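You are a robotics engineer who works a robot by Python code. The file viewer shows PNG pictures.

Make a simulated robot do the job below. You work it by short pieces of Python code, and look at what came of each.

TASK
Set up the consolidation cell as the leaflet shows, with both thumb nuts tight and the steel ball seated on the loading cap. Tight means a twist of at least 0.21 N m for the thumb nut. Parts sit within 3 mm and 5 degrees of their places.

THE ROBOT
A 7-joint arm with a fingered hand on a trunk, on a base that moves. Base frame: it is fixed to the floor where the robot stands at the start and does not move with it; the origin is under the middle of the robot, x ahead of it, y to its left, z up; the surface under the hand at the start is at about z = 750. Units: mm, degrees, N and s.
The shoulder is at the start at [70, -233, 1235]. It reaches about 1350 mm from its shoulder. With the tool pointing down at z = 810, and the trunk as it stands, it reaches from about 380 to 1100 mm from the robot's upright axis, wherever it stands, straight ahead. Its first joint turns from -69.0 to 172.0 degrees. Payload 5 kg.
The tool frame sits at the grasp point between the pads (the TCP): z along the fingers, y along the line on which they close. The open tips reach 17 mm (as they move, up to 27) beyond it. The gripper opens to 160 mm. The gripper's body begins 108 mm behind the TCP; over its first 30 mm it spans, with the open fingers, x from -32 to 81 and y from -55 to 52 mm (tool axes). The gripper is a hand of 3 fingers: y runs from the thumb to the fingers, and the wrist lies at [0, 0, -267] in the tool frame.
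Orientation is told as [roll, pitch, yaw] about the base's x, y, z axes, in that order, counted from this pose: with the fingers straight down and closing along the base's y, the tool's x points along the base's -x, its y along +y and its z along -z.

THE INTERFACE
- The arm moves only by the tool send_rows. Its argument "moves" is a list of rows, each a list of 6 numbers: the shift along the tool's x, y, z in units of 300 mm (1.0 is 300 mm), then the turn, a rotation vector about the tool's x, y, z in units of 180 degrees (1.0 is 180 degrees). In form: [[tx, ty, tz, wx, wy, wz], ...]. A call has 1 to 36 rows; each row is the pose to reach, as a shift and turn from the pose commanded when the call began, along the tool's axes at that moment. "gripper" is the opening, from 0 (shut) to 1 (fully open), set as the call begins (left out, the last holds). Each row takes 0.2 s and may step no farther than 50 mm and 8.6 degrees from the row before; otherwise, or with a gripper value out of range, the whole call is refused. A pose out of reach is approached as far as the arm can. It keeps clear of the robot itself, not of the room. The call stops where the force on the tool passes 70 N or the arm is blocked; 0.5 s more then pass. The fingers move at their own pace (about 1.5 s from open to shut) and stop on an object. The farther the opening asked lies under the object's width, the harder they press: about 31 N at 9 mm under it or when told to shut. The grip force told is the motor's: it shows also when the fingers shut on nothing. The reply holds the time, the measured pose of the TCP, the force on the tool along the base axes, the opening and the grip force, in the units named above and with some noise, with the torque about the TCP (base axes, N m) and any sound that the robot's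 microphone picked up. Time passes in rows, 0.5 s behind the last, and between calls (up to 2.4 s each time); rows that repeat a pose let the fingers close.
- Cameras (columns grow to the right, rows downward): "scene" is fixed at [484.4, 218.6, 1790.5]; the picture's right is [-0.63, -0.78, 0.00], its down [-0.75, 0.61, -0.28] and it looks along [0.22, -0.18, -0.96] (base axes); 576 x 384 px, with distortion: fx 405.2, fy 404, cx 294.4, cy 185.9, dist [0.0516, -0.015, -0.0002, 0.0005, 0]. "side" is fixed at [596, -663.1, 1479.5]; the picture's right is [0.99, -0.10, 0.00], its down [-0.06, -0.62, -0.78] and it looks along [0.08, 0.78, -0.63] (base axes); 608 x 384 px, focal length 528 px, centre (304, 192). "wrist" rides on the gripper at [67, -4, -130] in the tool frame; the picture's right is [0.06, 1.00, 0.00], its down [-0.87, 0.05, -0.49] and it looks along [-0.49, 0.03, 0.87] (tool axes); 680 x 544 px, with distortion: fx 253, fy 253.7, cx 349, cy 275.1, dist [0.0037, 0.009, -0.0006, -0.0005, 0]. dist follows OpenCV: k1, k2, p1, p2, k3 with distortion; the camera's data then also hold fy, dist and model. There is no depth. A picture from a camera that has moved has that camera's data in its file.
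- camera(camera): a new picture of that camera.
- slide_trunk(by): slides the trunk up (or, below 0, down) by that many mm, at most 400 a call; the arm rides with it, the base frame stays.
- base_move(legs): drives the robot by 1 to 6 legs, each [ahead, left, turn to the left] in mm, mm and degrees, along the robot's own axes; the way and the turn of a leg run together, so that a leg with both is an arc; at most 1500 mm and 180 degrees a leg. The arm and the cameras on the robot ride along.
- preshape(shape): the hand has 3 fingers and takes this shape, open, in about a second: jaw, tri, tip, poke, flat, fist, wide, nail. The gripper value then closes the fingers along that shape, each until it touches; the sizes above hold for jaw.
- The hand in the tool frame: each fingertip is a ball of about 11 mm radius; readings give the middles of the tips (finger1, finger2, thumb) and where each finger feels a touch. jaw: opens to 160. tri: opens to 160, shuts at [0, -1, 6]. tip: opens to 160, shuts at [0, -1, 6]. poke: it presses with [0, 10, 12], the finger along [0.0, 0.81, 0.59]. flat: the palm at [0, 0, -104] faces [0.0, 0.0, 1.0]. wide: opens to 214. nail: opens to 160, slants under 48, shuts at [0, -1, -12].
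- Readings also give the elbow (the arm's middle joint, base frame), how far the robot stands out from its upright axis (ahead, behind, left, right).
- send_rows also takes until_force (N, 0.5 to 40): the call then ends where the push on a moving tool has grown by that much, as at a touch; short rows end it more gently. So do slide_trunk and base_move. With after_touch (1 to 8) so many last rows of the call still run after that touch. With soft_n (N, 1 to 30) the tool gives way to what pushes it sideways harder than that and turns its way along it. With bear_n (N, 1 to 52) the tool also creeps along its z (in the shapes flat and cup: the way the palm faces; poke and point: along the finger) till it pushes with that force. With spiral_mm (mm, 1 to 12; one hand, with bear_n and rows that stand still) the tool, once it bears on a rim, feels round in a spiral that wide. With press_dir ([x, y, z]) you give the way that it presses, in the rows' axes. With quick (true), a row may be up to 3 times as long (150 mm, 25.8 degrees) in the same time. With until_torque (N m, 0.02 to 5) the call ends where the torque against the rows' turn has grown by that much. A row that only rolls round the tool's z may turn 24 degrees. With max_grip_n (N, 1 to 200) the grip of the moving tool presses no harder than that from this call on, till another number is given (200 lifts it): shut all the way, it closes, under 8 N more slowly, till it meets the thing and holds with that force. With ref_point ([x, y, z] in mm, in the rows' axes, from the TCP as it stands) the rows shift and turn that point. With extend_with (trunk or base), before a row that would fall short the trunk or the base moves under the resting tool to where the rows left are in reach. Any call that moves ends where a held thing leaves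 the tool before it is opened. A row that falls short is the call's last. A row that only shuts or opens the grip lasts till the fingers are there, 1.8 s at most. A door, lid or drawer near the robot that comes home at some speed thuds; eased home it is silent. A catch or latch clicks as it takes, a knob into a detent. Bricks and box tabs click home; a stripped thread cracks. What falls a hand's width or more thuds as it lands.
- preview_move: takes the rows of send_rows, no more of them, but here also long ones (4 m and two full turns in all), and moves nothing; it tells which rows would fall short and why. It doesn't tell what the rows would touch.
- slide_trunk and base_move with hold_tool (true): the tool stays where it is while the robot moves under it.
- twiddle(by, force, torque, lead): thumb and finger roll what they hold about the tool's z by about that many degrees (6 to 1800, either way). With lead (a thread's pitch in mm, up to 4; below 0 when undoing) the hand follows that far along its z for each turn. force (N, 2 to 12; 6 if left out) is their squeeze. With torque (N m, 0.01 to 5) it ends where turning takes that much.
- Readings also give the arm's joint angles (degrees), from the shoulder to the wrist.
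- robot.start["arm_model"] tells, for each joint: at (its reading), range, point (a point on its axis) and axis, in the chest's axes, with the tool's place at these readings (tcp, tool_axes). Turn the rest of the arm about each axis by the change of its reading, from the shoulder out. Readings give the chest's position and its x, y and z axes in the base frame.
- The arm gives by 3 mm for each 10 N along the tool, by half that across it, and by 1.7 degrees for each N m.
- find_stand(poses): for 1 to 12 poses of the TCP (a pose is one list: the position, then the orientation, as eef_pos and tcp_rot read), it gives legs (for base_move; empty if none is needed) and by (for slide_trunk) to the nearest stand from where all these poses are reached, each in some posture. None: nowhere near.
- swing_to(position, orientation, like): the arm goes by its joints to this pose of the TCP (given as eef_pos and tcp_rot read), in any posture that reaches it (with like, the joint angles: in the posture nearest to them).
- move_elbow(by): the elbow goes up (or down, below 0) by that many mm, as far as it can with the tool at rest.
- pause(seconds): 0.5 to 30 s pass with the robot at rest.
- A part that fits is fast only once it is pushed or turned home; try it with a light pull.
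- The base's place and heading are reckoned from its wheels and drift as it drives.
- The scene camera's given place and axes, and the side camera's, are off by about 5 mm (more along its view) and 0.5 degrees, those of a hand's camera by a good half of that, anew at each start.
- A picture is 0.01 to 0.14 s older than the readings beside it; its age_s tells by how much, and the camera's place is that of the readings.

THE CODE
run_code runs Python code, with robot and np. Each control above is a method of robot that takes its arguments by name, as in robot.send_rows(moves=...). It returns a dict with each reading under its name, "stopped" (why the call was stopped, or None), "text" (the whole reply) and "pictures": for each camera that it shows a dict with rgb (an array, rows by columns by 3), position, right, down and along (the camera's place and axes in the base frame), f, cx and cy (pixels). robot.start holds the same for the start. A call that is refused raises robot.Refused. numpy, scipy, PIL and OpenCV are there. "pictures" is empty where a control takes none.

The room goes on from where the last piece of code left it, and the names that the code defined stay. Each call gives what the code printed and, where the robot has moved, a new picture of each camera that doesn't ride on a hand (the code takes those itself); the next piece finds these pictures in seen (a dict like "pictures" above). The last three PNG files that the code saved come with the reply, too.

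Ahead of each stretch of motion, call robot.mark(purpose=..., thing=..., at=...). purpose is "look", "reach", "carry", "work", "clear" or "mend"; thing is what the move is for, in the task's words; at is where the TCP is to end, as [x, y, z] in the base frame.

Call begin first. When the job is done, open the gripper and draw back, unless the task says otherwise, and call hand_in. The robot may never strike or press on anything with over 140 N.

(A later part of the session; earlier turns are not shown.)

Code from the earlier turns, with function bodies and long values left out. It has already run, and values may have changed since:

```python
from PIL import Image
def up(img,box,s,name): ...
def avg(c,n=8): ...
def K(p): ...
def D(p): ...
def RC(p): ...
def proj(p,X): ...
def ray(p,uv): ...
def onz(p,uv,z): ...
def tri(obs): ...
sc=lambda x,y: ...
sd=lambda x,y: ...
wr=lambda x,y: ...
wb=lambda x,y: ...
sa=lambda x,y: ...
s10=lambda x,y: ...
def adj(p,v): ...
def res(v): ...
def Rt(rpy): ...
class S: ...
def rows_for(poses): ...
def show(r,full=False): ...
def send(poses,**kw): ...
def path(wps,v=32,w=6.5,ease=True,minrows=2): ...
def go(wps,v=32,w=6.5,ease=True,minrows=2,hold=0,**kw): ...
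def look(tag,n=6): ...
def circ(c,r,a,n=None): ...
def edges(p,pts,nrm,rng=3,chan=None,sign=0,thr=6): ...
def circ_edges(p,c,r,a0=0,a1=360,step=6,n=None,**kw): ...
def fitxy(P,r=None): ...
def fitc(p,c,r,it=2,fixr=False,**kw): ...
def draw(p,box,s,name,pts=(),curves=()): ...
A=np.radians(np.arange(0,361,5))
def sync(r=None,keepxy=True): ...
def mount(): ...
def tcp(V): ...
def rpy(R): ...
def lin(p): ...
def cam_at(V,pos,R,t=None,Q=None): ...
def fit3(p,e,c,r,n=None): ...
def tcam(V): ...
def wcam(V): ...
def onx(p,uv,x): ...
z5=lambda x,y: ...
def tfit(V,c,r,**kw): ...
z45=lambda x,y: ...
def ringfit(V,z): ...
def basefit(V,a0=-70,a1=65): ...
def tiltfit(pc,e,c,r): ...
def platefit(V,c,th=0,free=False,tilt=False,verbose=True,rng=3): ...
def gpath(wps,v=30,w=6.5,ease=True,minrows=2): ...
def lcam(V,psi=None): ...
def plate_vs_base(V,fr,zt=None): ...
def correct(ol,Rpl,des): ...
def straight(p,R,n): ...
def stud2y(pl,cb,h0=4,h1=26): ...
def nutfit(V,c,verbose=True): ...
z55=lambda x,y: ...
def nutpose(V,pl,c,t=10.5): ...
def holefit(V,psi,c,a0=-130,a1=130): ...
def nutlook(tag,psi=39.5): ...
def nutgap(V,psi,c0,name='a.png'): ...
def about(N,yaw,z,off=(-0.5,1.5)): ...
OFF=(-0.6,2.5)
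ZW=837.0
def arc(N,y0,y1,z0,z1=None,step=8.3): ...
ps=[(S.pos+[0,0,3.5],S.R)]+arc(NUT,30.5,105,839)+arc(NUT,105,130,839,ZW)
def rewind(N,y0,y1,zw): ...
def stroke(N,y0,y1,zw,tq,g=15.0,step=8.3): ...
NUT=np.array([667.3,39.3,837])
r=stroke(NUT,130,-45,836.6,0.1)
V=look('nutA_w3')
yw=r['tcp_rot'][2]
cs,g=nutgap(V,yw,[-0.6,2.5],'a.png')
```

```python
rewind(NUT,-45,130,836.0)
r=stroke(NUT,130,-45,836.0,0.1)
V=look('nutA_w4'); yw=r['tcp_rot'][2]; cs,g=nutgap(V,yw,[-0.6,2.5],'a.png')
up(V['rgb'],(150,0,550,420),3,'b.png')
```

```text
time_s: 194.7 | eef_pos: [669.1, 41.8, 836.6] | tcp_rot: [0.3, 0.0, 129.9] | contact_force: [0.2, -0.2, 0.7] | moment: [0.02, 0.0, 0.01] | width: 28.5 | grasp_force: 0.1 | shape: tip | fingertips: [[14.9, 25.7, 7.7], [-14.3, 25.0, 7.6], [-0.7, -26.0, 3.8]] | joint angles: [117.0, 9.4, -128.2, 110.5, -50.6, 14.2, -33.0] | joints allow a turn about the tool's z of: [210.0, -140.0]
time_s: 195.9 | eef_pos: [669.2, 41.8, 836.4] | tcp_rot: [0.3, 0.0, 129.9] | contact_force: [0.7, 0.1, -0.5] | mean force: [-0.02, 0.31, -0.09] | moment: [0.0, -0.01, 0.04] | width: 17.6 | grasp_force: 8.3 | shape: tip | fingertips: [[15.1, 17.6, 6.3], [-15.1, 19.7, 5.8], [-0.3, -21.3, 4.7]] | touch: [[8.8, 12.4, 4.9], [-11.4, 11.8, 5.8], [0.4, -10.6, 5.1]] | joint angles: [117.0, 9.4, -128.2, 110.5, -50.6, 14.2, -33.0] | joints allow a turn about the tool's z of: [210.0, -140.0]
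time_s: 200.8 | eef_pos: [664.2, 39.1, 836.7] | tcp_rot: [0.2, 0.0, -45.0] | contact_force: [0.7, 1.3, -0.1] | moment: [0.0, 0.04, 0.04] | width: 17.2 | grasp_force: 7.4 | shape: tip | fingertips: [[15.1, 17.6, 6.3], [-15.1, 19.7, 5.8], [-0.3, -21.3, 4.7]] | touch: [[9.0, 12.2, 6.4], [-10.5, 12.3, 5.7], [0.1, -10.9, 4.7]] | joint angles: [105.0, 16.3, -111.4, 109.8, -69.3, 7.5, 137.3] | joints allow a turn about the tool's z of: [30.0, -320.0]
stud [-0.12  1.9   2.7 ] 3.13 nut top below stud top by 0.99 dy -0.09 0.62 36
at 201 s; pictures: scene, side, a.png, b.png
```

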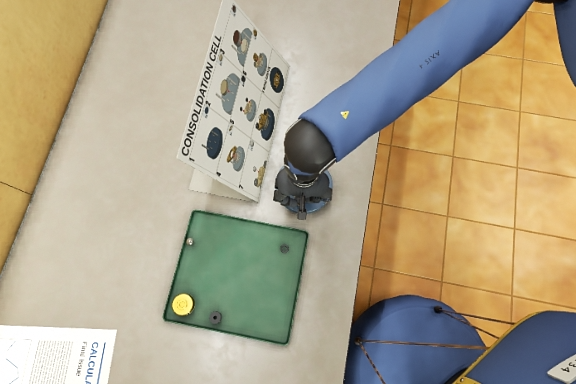

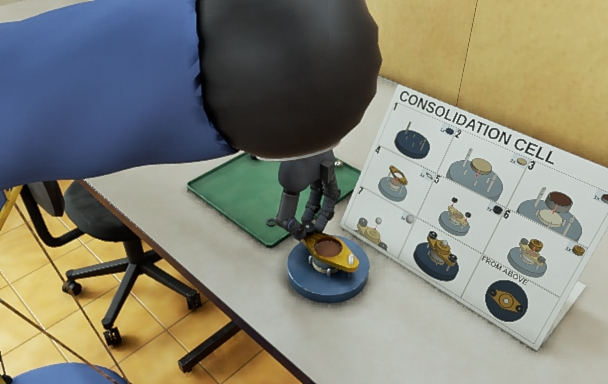

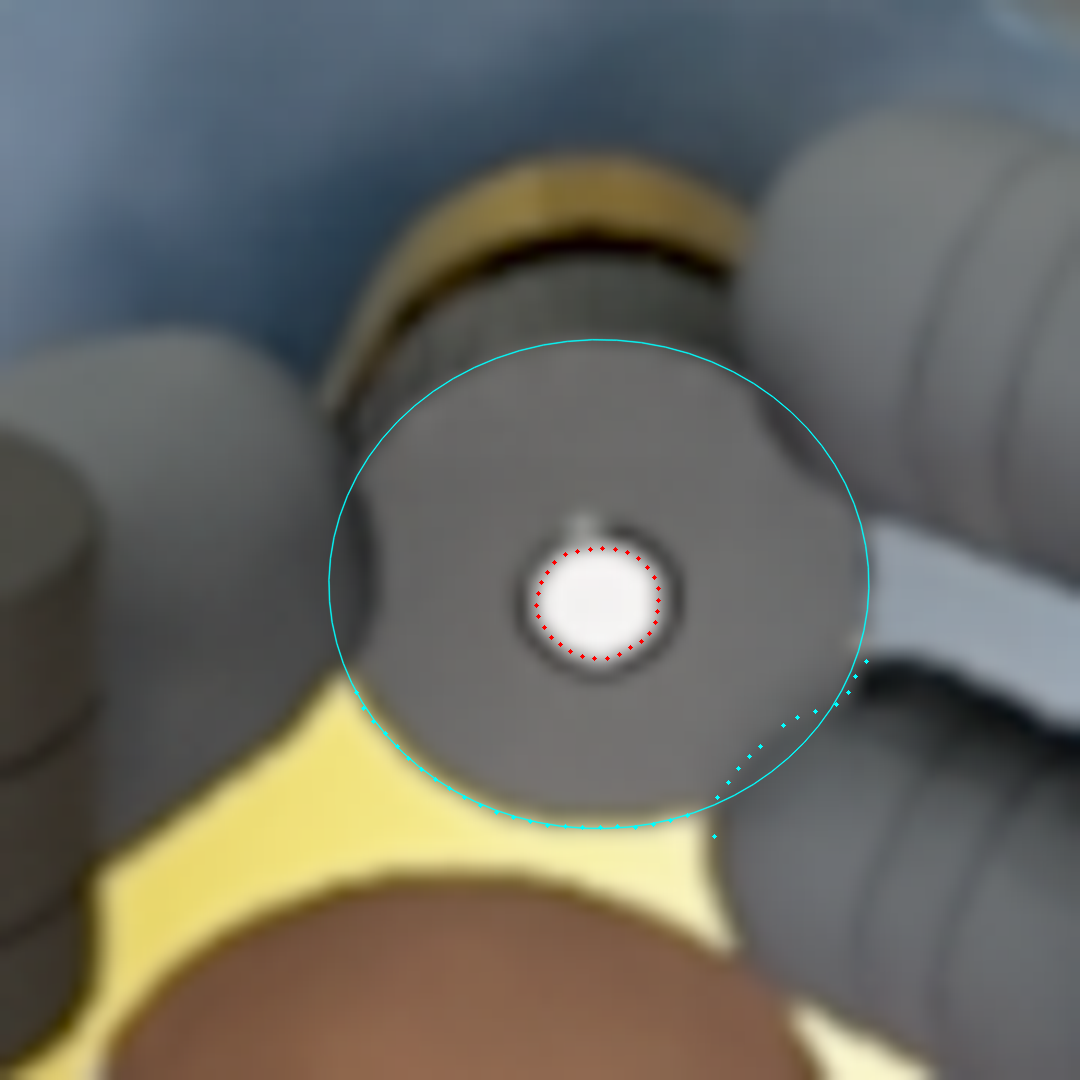

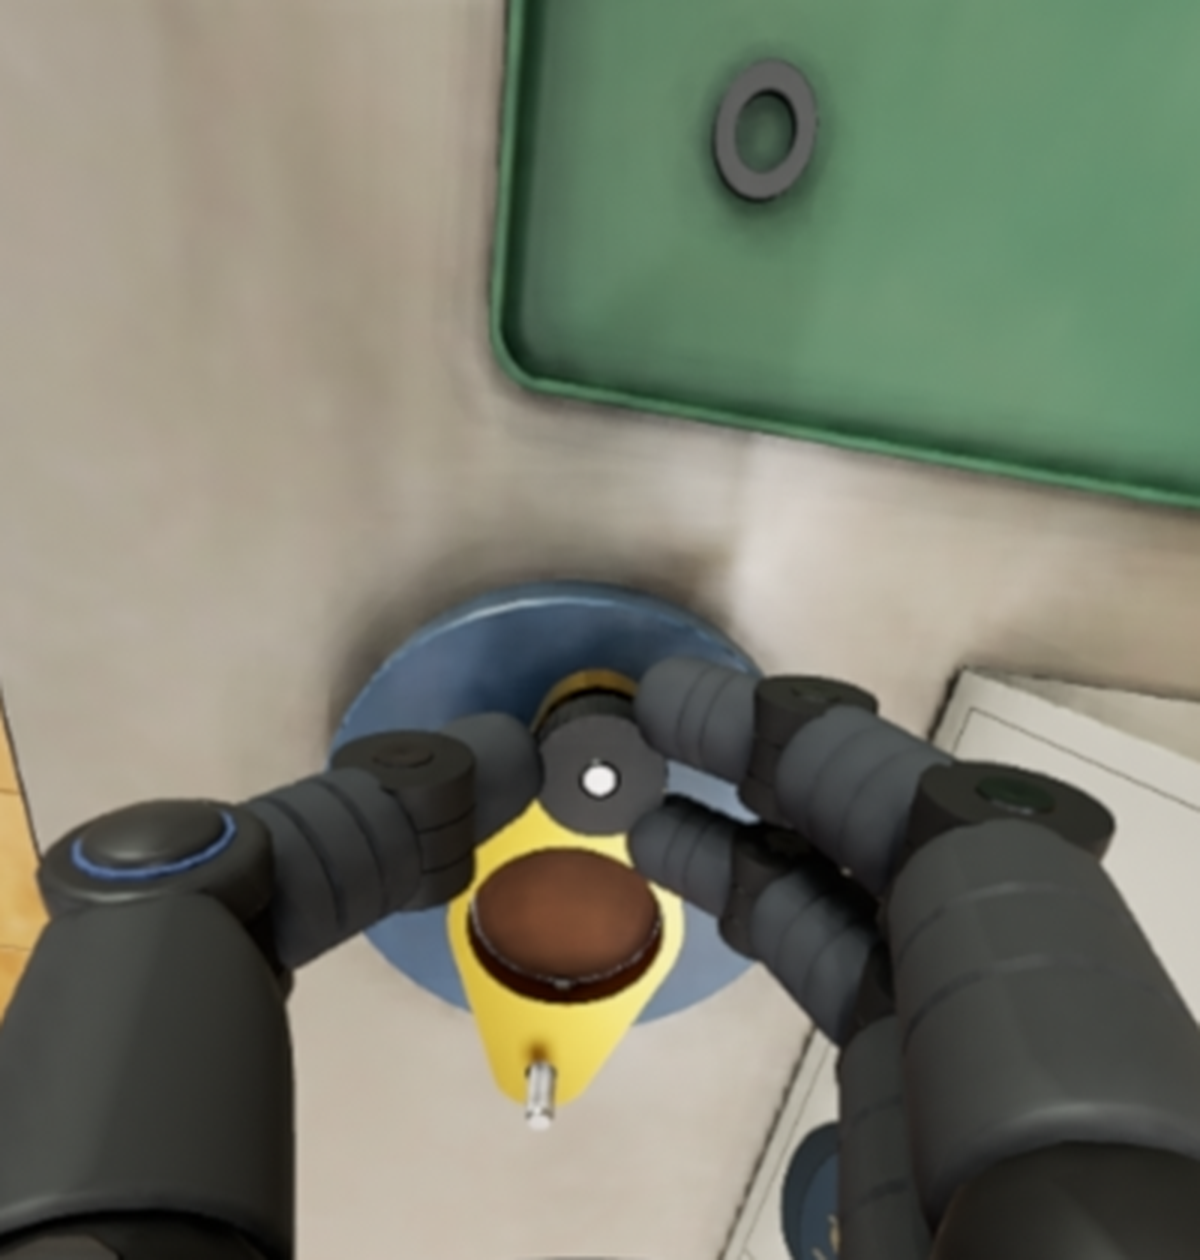

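```python
rewind(NUT,-45,130,835.8)
r=stroke(NUT,130,-45,835.8,0.1,g=14)
V=look('nutA_w5'); yw=r['tcp_rot'][2]; cs,g=nutgap(V,yw,[-0.6,2.5],'a.png')
up(V['rgb'],(150,0,550,420),3,'b.png')
```

```text
time_s: 206.7 | eef_pos: [668.9, 39.8, 836.6] | tcp_rot: [0.0, 0.3, 130.1] | contact_force: [-0.6, 0.6, 1.2] | moment: [0.0, -0.01, 0.01] | width: 26.6 | grasp_force: 0.0 | shape: tip | fingertips: [[14.4, 23.6, 5.8], [-15.4, 24.5, 6.0], [-0.6, -25.8, 4.8]] | joint angles: [117.0, 9.3, -128.2, 110.6, -50.7, 13.9, -33.0] | joints allow a turn about the tool's z of: [210.0, -140.0]
time_s: 208.0 | eef_pos: [669.2, 40.6, 836.2] | tcp_rot: [0.0, 0.2, 130.0] | contact_force: [1.7, 1.1, 0.2] | mean force: [0.81, 0.86, 0.17] | moment: [-0.02, -0.03, -0.02] | width: 18.0 | grasp_force: 11.7 | shape: tip | fingertips: [[15.2, 18.4, 6.4], [-14.9, 18.7, 6.0], [0.2, -21.4, 5.0]] | touch: [[9.4, 10.9, 5.9], [-9.3, 13.0, 5.8], [0.7, -12.4, 4.7]] | joint angles: [116.9, 9.3, -128.2, 110.6, -50.7, 13.8, -32.9] | joints allow a turn about the tool's z of: [210.0, -140.0]
time_s: 212.8 | eef_pos: [665.2, 38.8, 835.9] | tcp_rot: [0.1, 0.2, -44.9] | contact_force: [1.0, -1.4, 0.3] | moment: [0.03, -0.04, 0.02] | width: 18.4 | grasp_force: 9.5 | shape: tip | fingertips: [[15.0, 18.7, 6.2], [-14.9, 18.7, 6.0], [-0.2, -20.0, 4.7]] | touch: [[9.6, 11.8, 6.5], [-8.6, 14.0, 5.9], [1.4, -11.5, 4.8]] | joint angles: [104.4, 16.5, -111.0, 109.8, -69.6, 7.1, 137.1] | joints allow a turn about the tool's z of: [30.0, -320.0]
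stud [0.11 2.48 1.9 ] 3.1 nut top below stud top by 1.56 dy -0.06 0.37 32
at 213 s; pictures: scene, side, a.png, b.png
```

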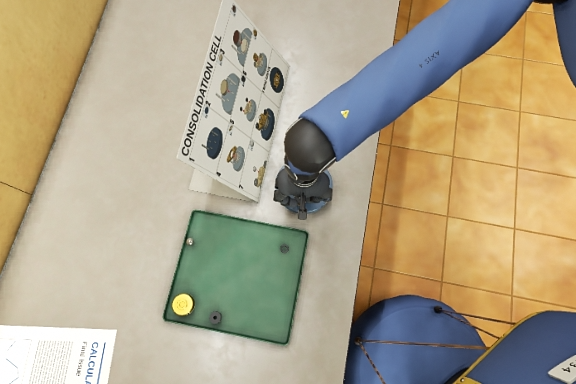

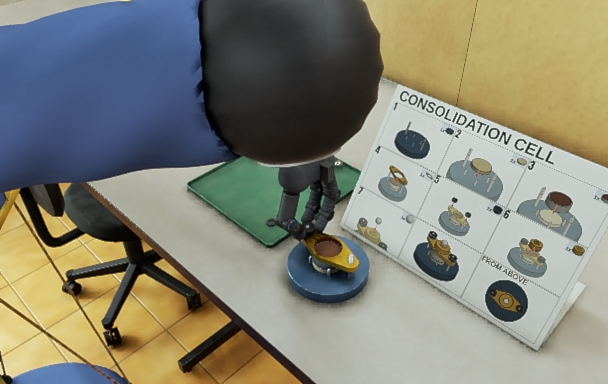

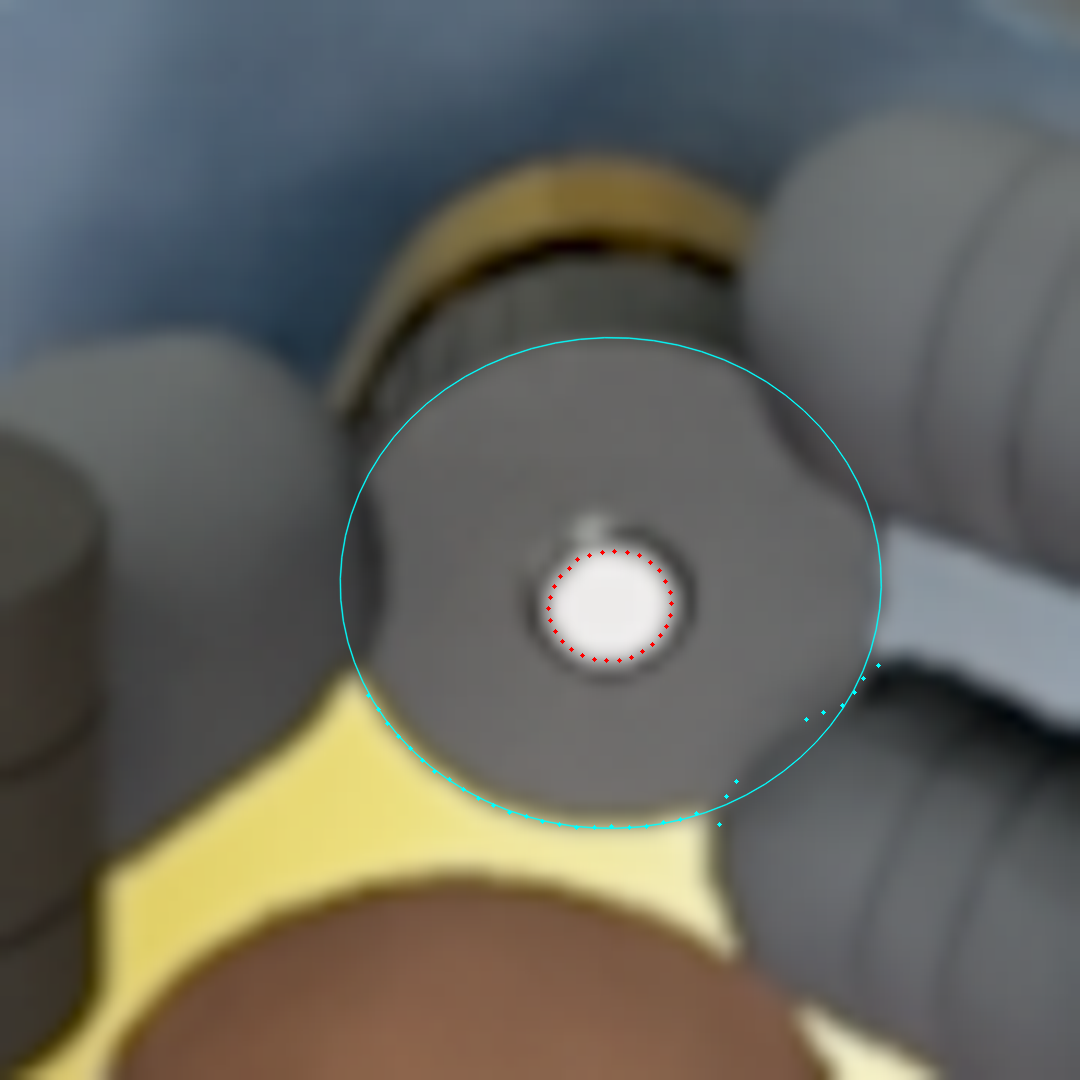

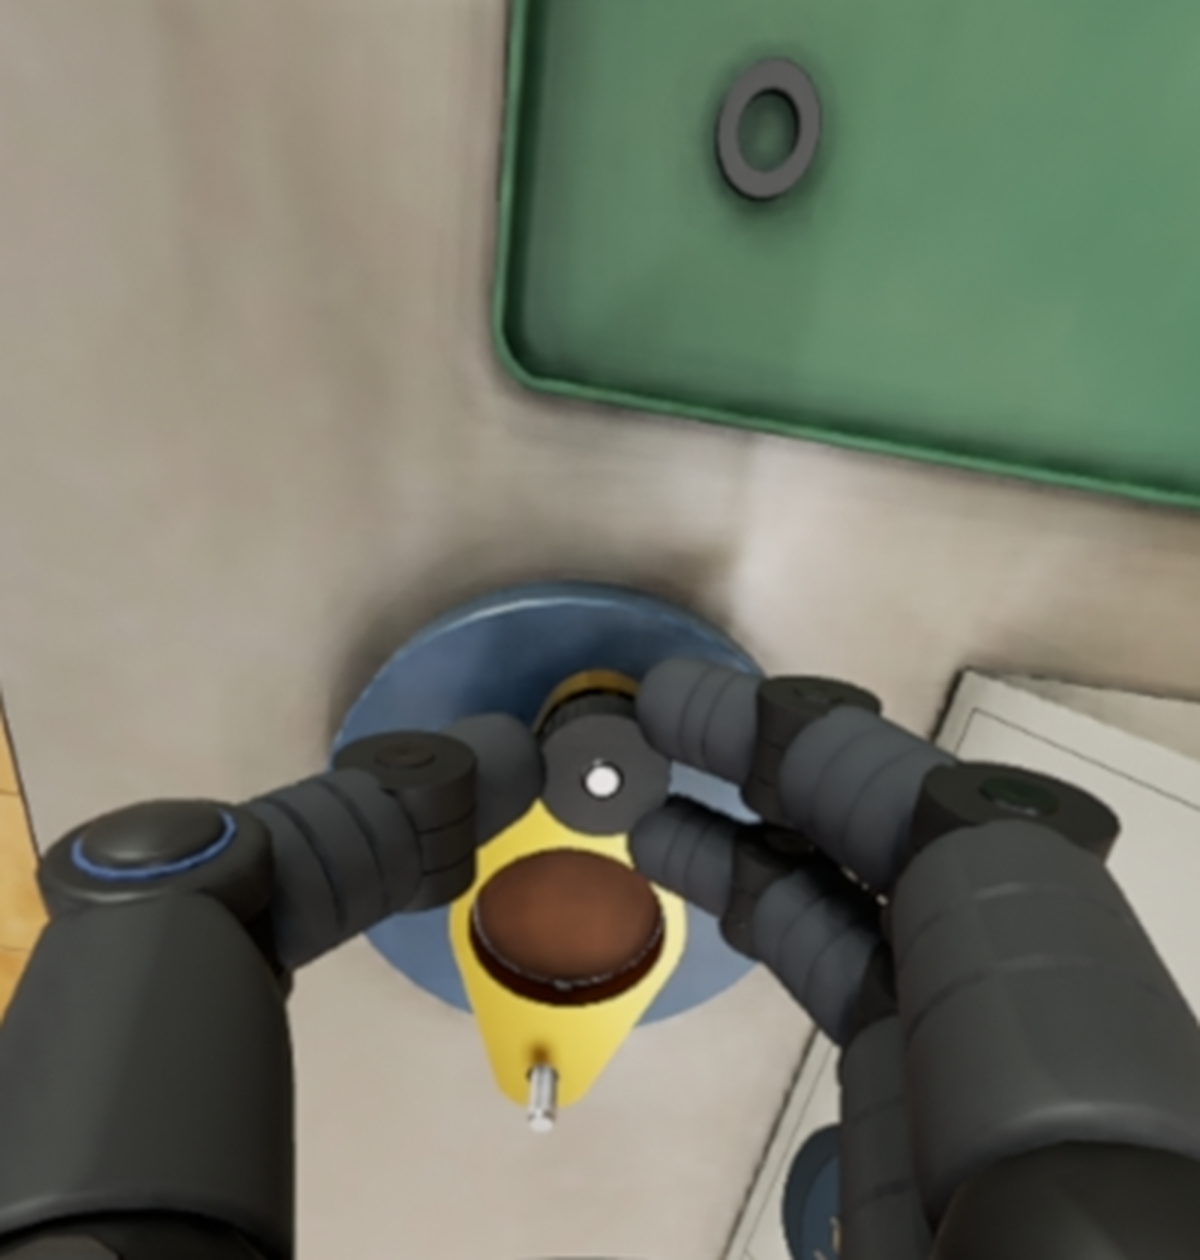

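```python
rewind(NUT,-45,130,835.8)
r=stroke(NUT,130,-45,835.8,0.1,g=14)
V=look('nutA_w6'); yw=r['tcp_rot'][2]; cs,g=nutgap(V,yw,[-0.6,2.5],'a.png')
up(V['rgb'],(150,0,550,420),3,'b.png')
ims=[np.array(Image.fromarray(v['rgb']).crop((290,270,380,385)).resize((450,575),Image.BICUBIC)) for v in S.views if v['tag'] in('nutA_w2','nutA_w5','nutA_w6')]
Image.fromarray(np.hstack(ims)).save('c.png')
```

```text
time_s: 218.8 | eef_pos: [668.5, 41.5, 837.0] | tcp_rot: [-0.2, -0.2, 130.0] | contact_force: [-1.3, 0.6, 0.0] | moment: [0.01, 0.0, 0.01] | width: 25.9 | grasp_force: 0.0 | shape: tip | fingertips: [[15.1, 23.9, 6.4], [-15.4, 23.9, 7.3], [-0.4, -25.5, 4.9]] | joint angles: [116.7, 9.9, -127.6, 110.7, -51.0, 13.8, -33.2] | joints allow a turn about the tool's z of: [210.0, -140.0]
time_s: 220.2 | eef_pos: [669.2, 41.2, 836.8] | tcp_rot: [-0.2, -0.3, 129.8] | contact_force: [1.1, 1.6, 0.0] | mean force: [0.58, 0.9, 0.05] | moment: [0.0, 0.0, -0.02] | width: 18.2 | grasp_force: 13.1 | shape: tip | fingertips: [[15.2, 19.2, 5.7], [-14.2, 19.0, 6.1], [0.5, -19.6, 5.0]] | touch: [[9.6, 11.5, 6.4], [-8.5, 13.0, 5.9], [1.1, -10.9, 4.7]] | joint angles: [116.6, 9.9, -127.6, 110.7, -50.9, 13.7, -33.0] | joints allow a turn about the tool's z of: [210.0, -140.0]
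time_s: 225.1 | eef_pos: [663.8, 39.5, 836.9] | tcp_rot: [0.2, 0.2, -44.8] | contact_force: [1.3, -2.2, 0.6] | moment: [0.01, -0.01, -0.02] | width: 17.1 | grasp_force: 10.0 | shape: tip | fingertips: [[14.9, 17.6, 5.9], [-14.2, 19.0, 6.1], [0.5, -19.6, 5.0]] | touch: [[9.5, 12.2, 5.7], [-10.3, 13.6, 6.5], [-0.8, -10.8, 4.9]] | joint angles: [103.9, 16.9, -110.4, 109.9, -70.1, 6.8, 136.7] | joints allow a turn about the tool's z of: [30.0, -320.0]
stud [-0.65  2.94  2.9 ] 3.07 nut top below stud top by 1.89 dy 0.05 0.57 30
at 228 s; pictures: scene, side, a.png, b.png, c.png
```

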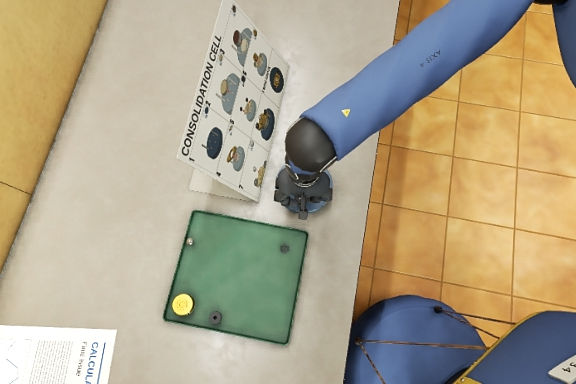

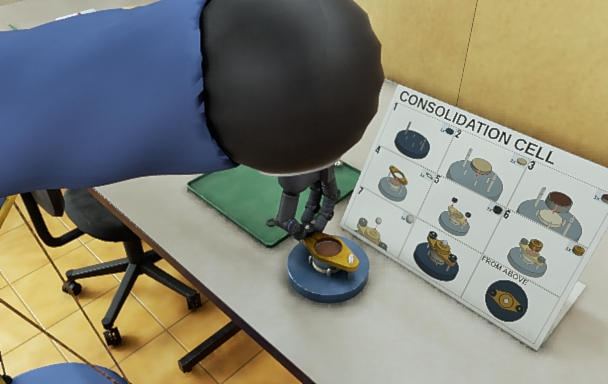

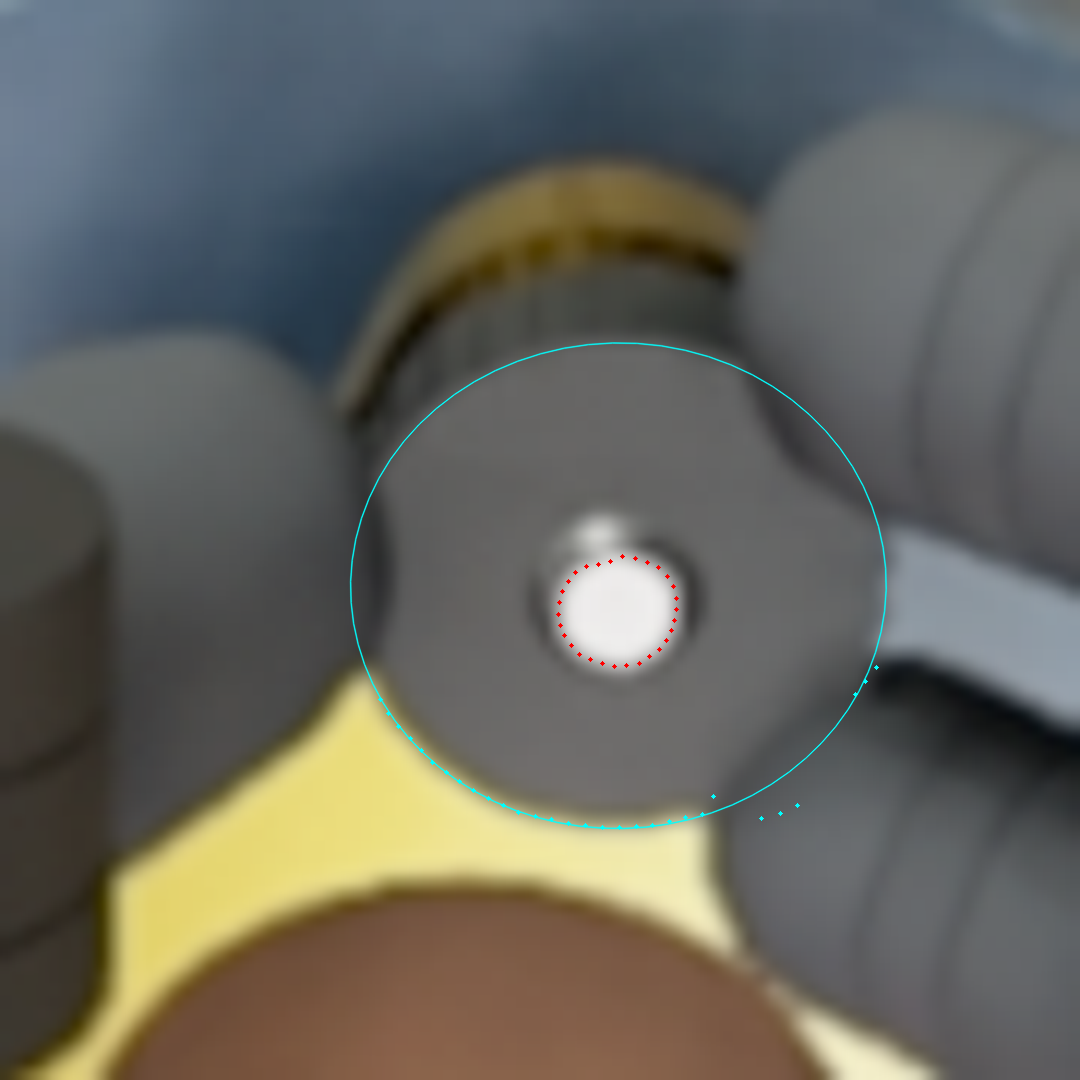

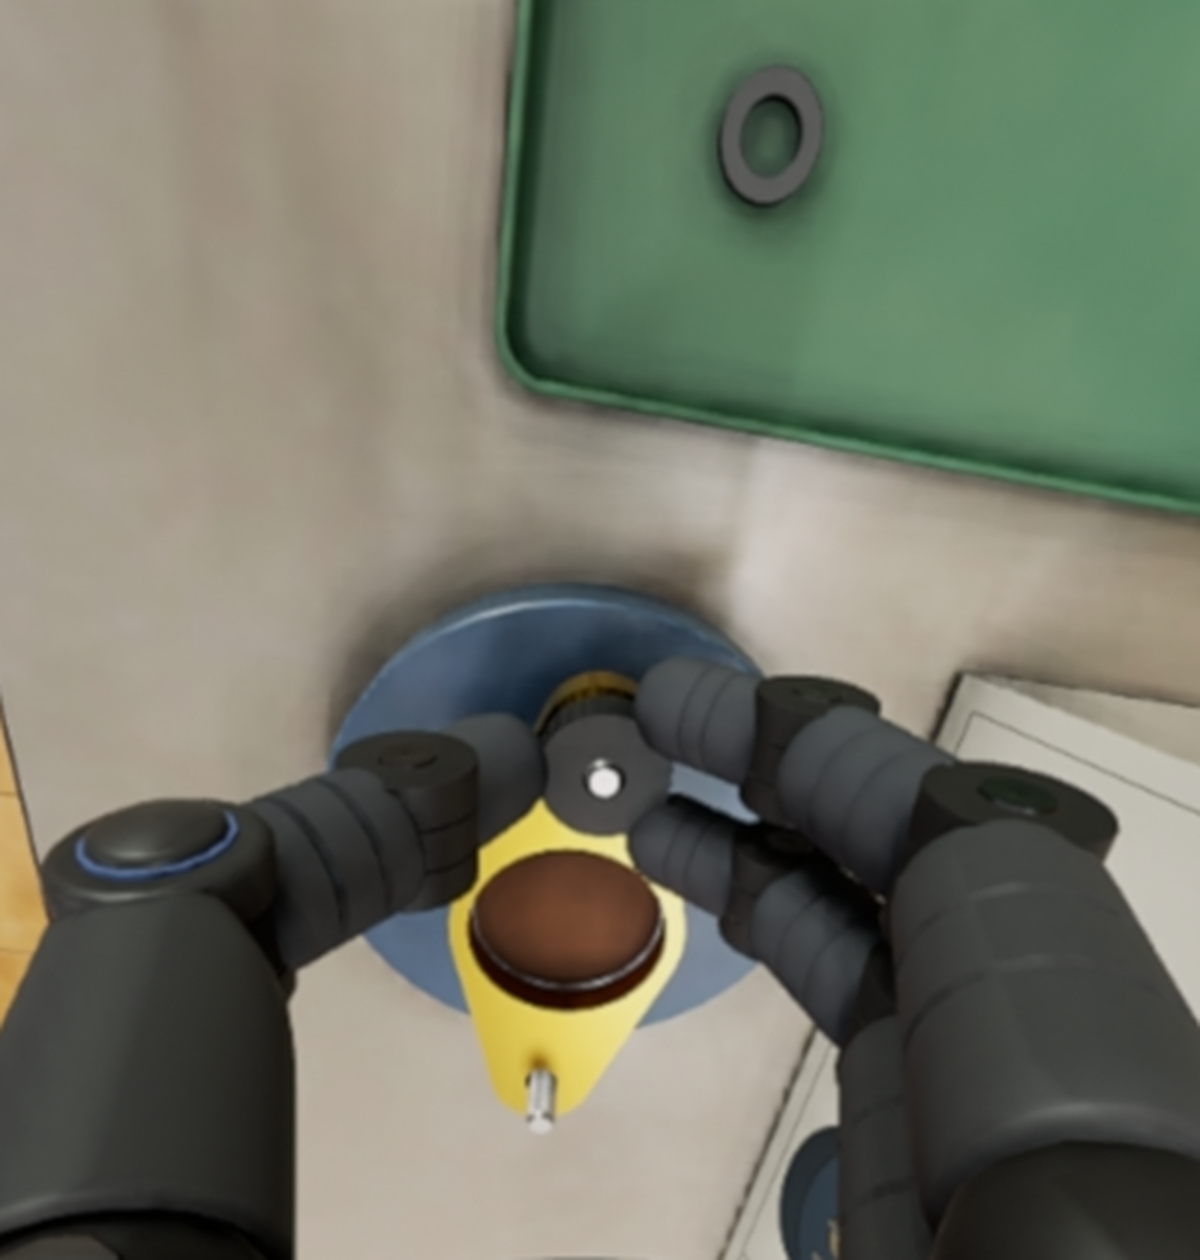

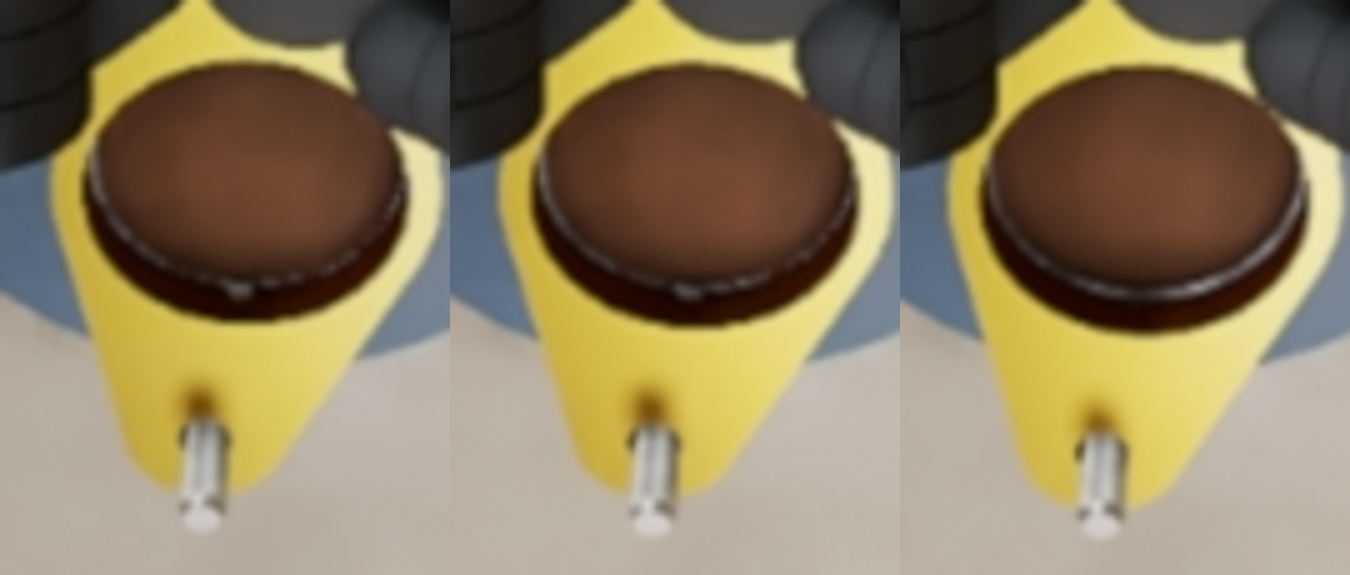

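```python
send(arc(NUT,-45,80,835.5,835.9))
V=look('nutA_back'); yw=S.last['tcp_rot'][2]; cs,g=nutgap(V,yw,[-0.6,2.5],'a.png')
up(V['rgb'],(150,0,550,420),3,'b.png')
sp=avg('side'); up((255*(sp['rgb']/255.)**0.7).astype(np.uint8),(280,200,380,300),10,'c.png')
```

```text
time_s: 234.0 | eef_pos: [669.9, 39.8, 838.0] | tcp_rot: [0.1, -0.4, 80.3] | contact_force: [2.1, 2.9, -0.4] | moment: [0.02, 0.02, -0.08] | width: 17.6 | grasp_force: 12.5 | shape: tip | fingertips: [[14.9, 17.6, 5.9], [-14.2, 19.0, 6.1], [0.5, -19.6, 5.0]] | touch: [[9.5, 12.3, 6.0], [-8.6, 13.1, 6.3], [-0.7, -11.3, 5.3]] | joint angles: [113.0, 12.5, -122.6, 110.2, -57.0, 11.9, 14.5] | joints allow a turn about the tool's z of: [160.0, -190.0]
stud [-0.7   2.46  4.  ] 3.16 nut top below stud top by 1.41 dy -0.05 0.51 33
at 234 s; pictures: scene, side, a.png, b.png, c.png
```

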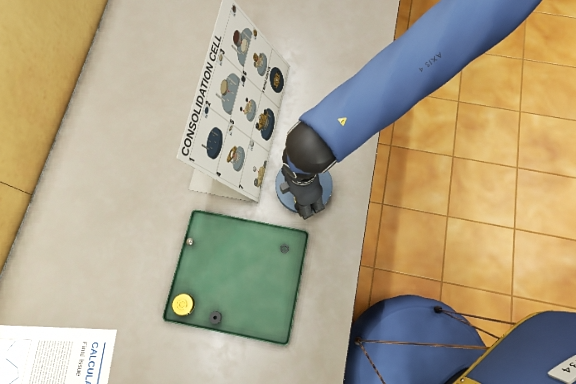

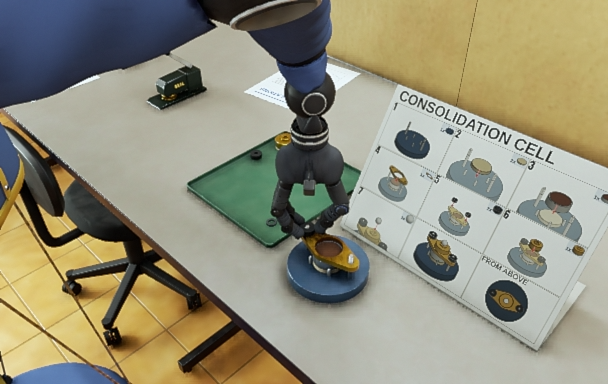

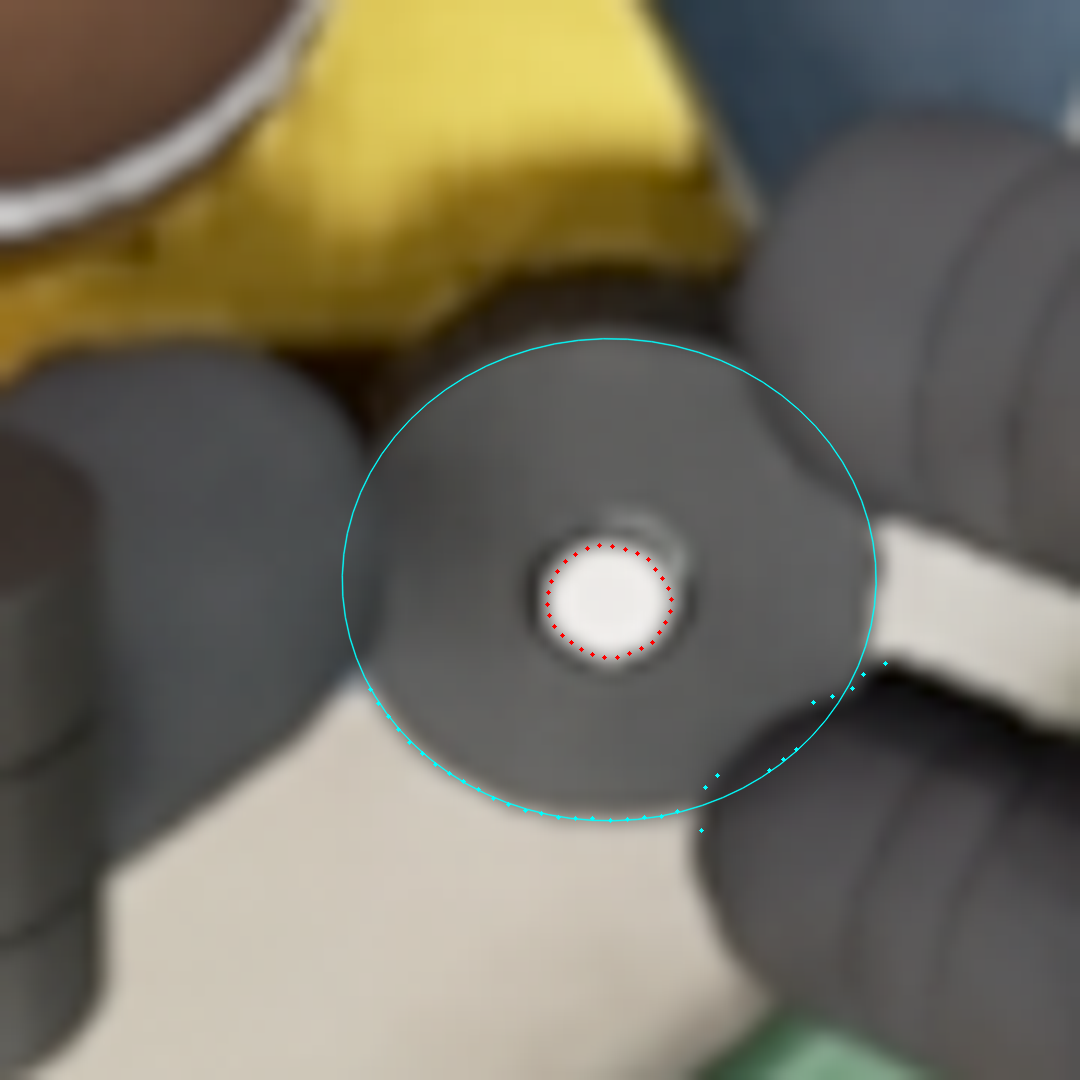

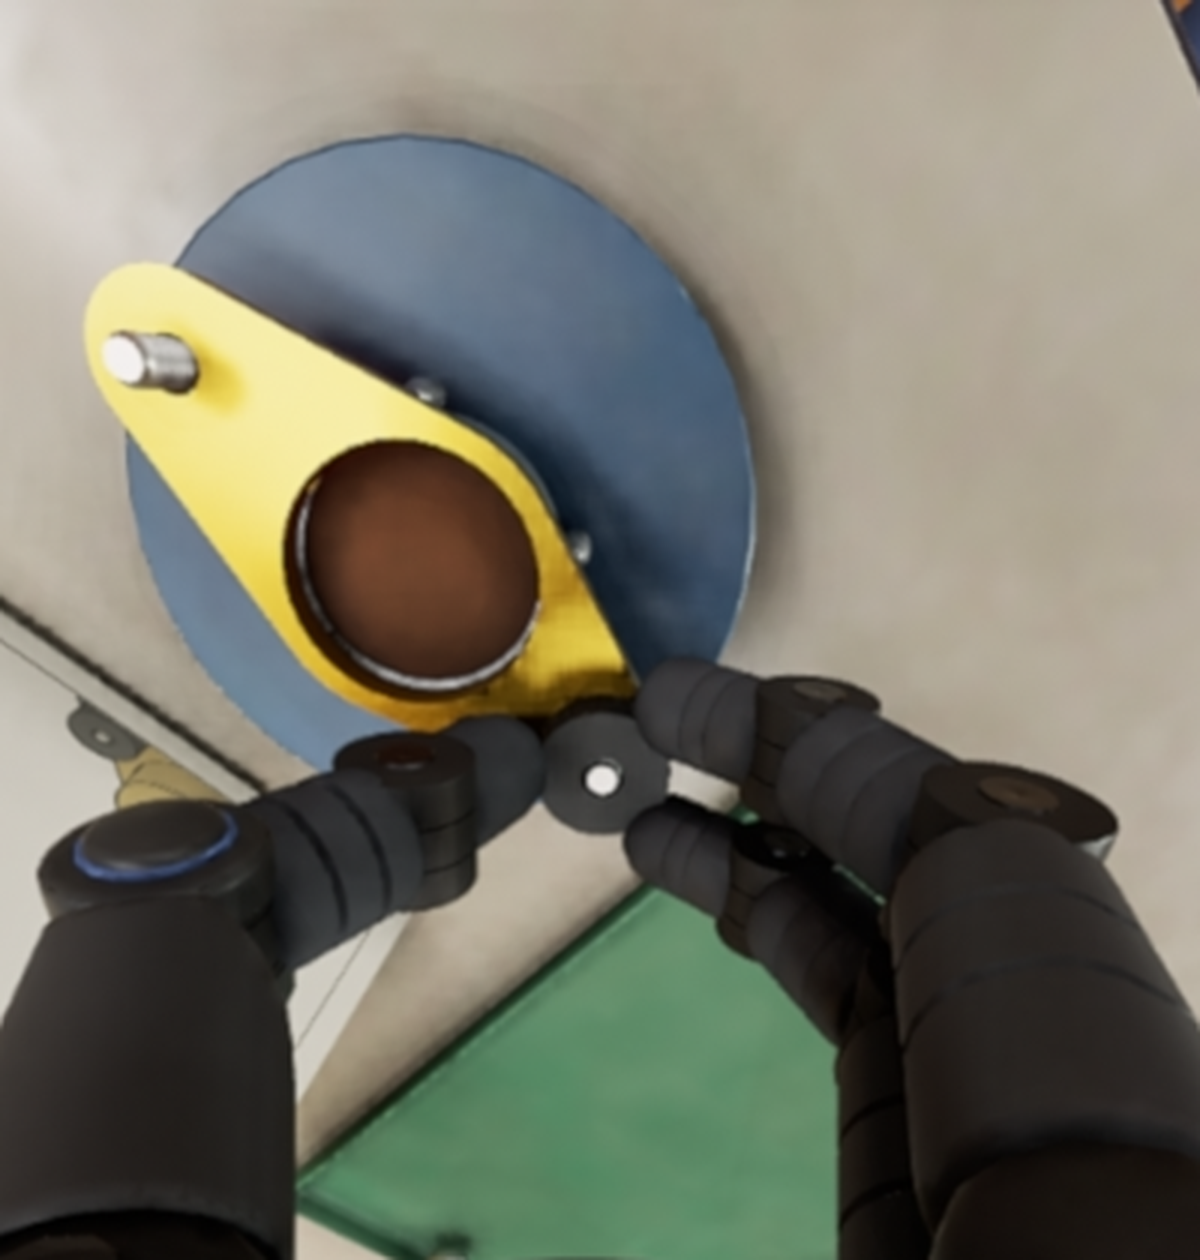

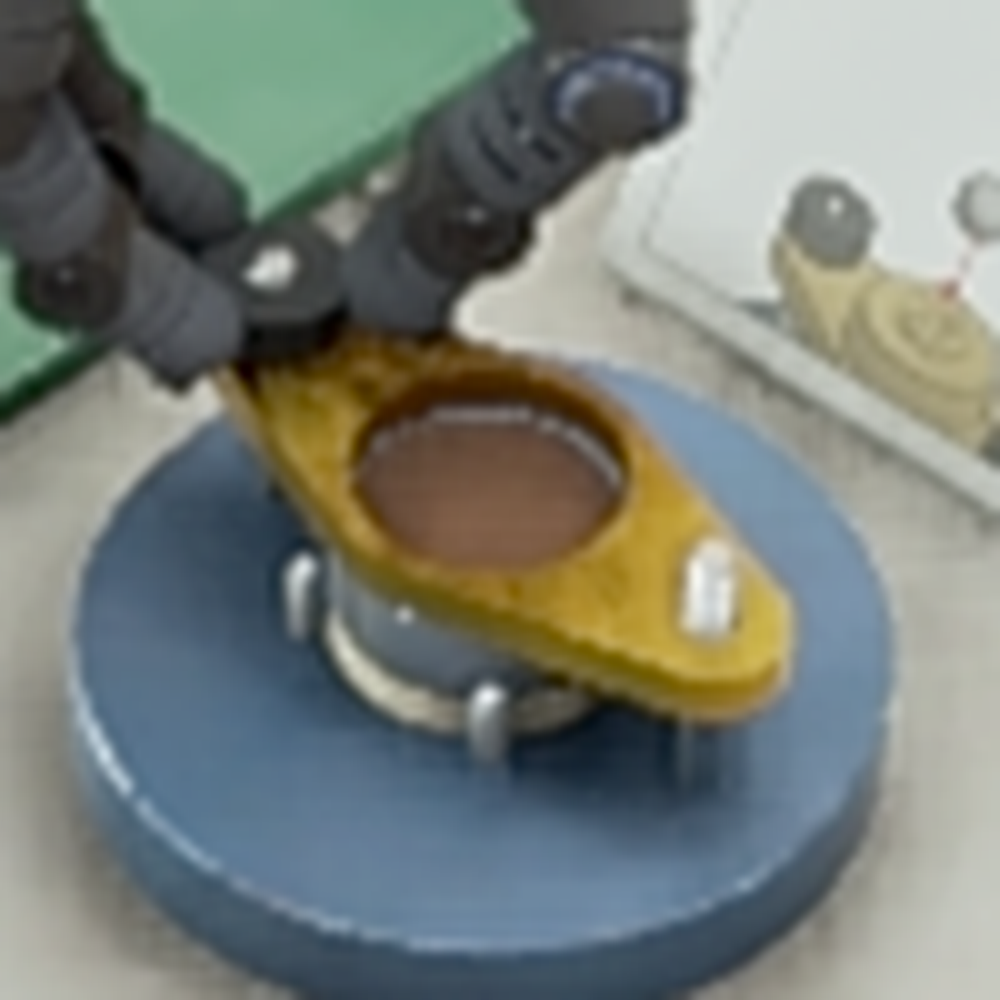

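```python
robot.mark(purpose='reach',thing='thumb nut',at=[581,377,773])
tg=np.array([579.3,375.8,0])-Rt([0,0,148])@[-0.5,1.8,0]
p0=S.pos.copy(); ps=[(p0+[0,0,d],S.R) for d in (0.5,5)]
S.pos=p0+[0,0,5]; ps+=path([[p0[0]-2,p0[1]+8,865,83],[605,290,862,132],[tg[0],tg[1],805,148]],v=32); S.pos=p0
send(ps,gripper=30/160)
V=look('nutB_hover'); c2,e=nutfit(V,[-0.5,1.8,35.3])
Vd=tcam(V); Vd['rgb']=(255*(V['rgb']/255.)**0.6).astype(np.uint8)
floorz=805-754.3
draw(Vd,(220,140,480,340),5,'a.png',[e],[circ(c2,14,A)]+[circ([c2[0]+x,c2[1]+y,floorz-10],9.5,A) for x,y in ((15.5,23.5),(-14.5,23.5),(0.5,-29))])
```

```text
time_s: 239.3 | eef_pos: [579.5, 378.1, 805.6] | tcp_rot: [0.1, -0.1, 147.7] | contact_force: [0.9, -0.3, -0.4] | moment: [0.01, 0.0, -0.03] | width: 29.5 | grasp_force: 0.0 | shape: tip | fingertips: [[15.0, 25.4, 6.5], [-15.3, 25.7, 6.1], [0.1, -26.7, 5.5]] | joint angles: [108.1, -19.9, -115.6, 87.6, -58.6, 18.1, -39.1] | joints allow a turn about the tool's z of: [220.0, -140.0]
hole [-0.4   1.29 35.3 ] 4.39 0.04 30
at 239 s; pictures: scene, side, a.png
```

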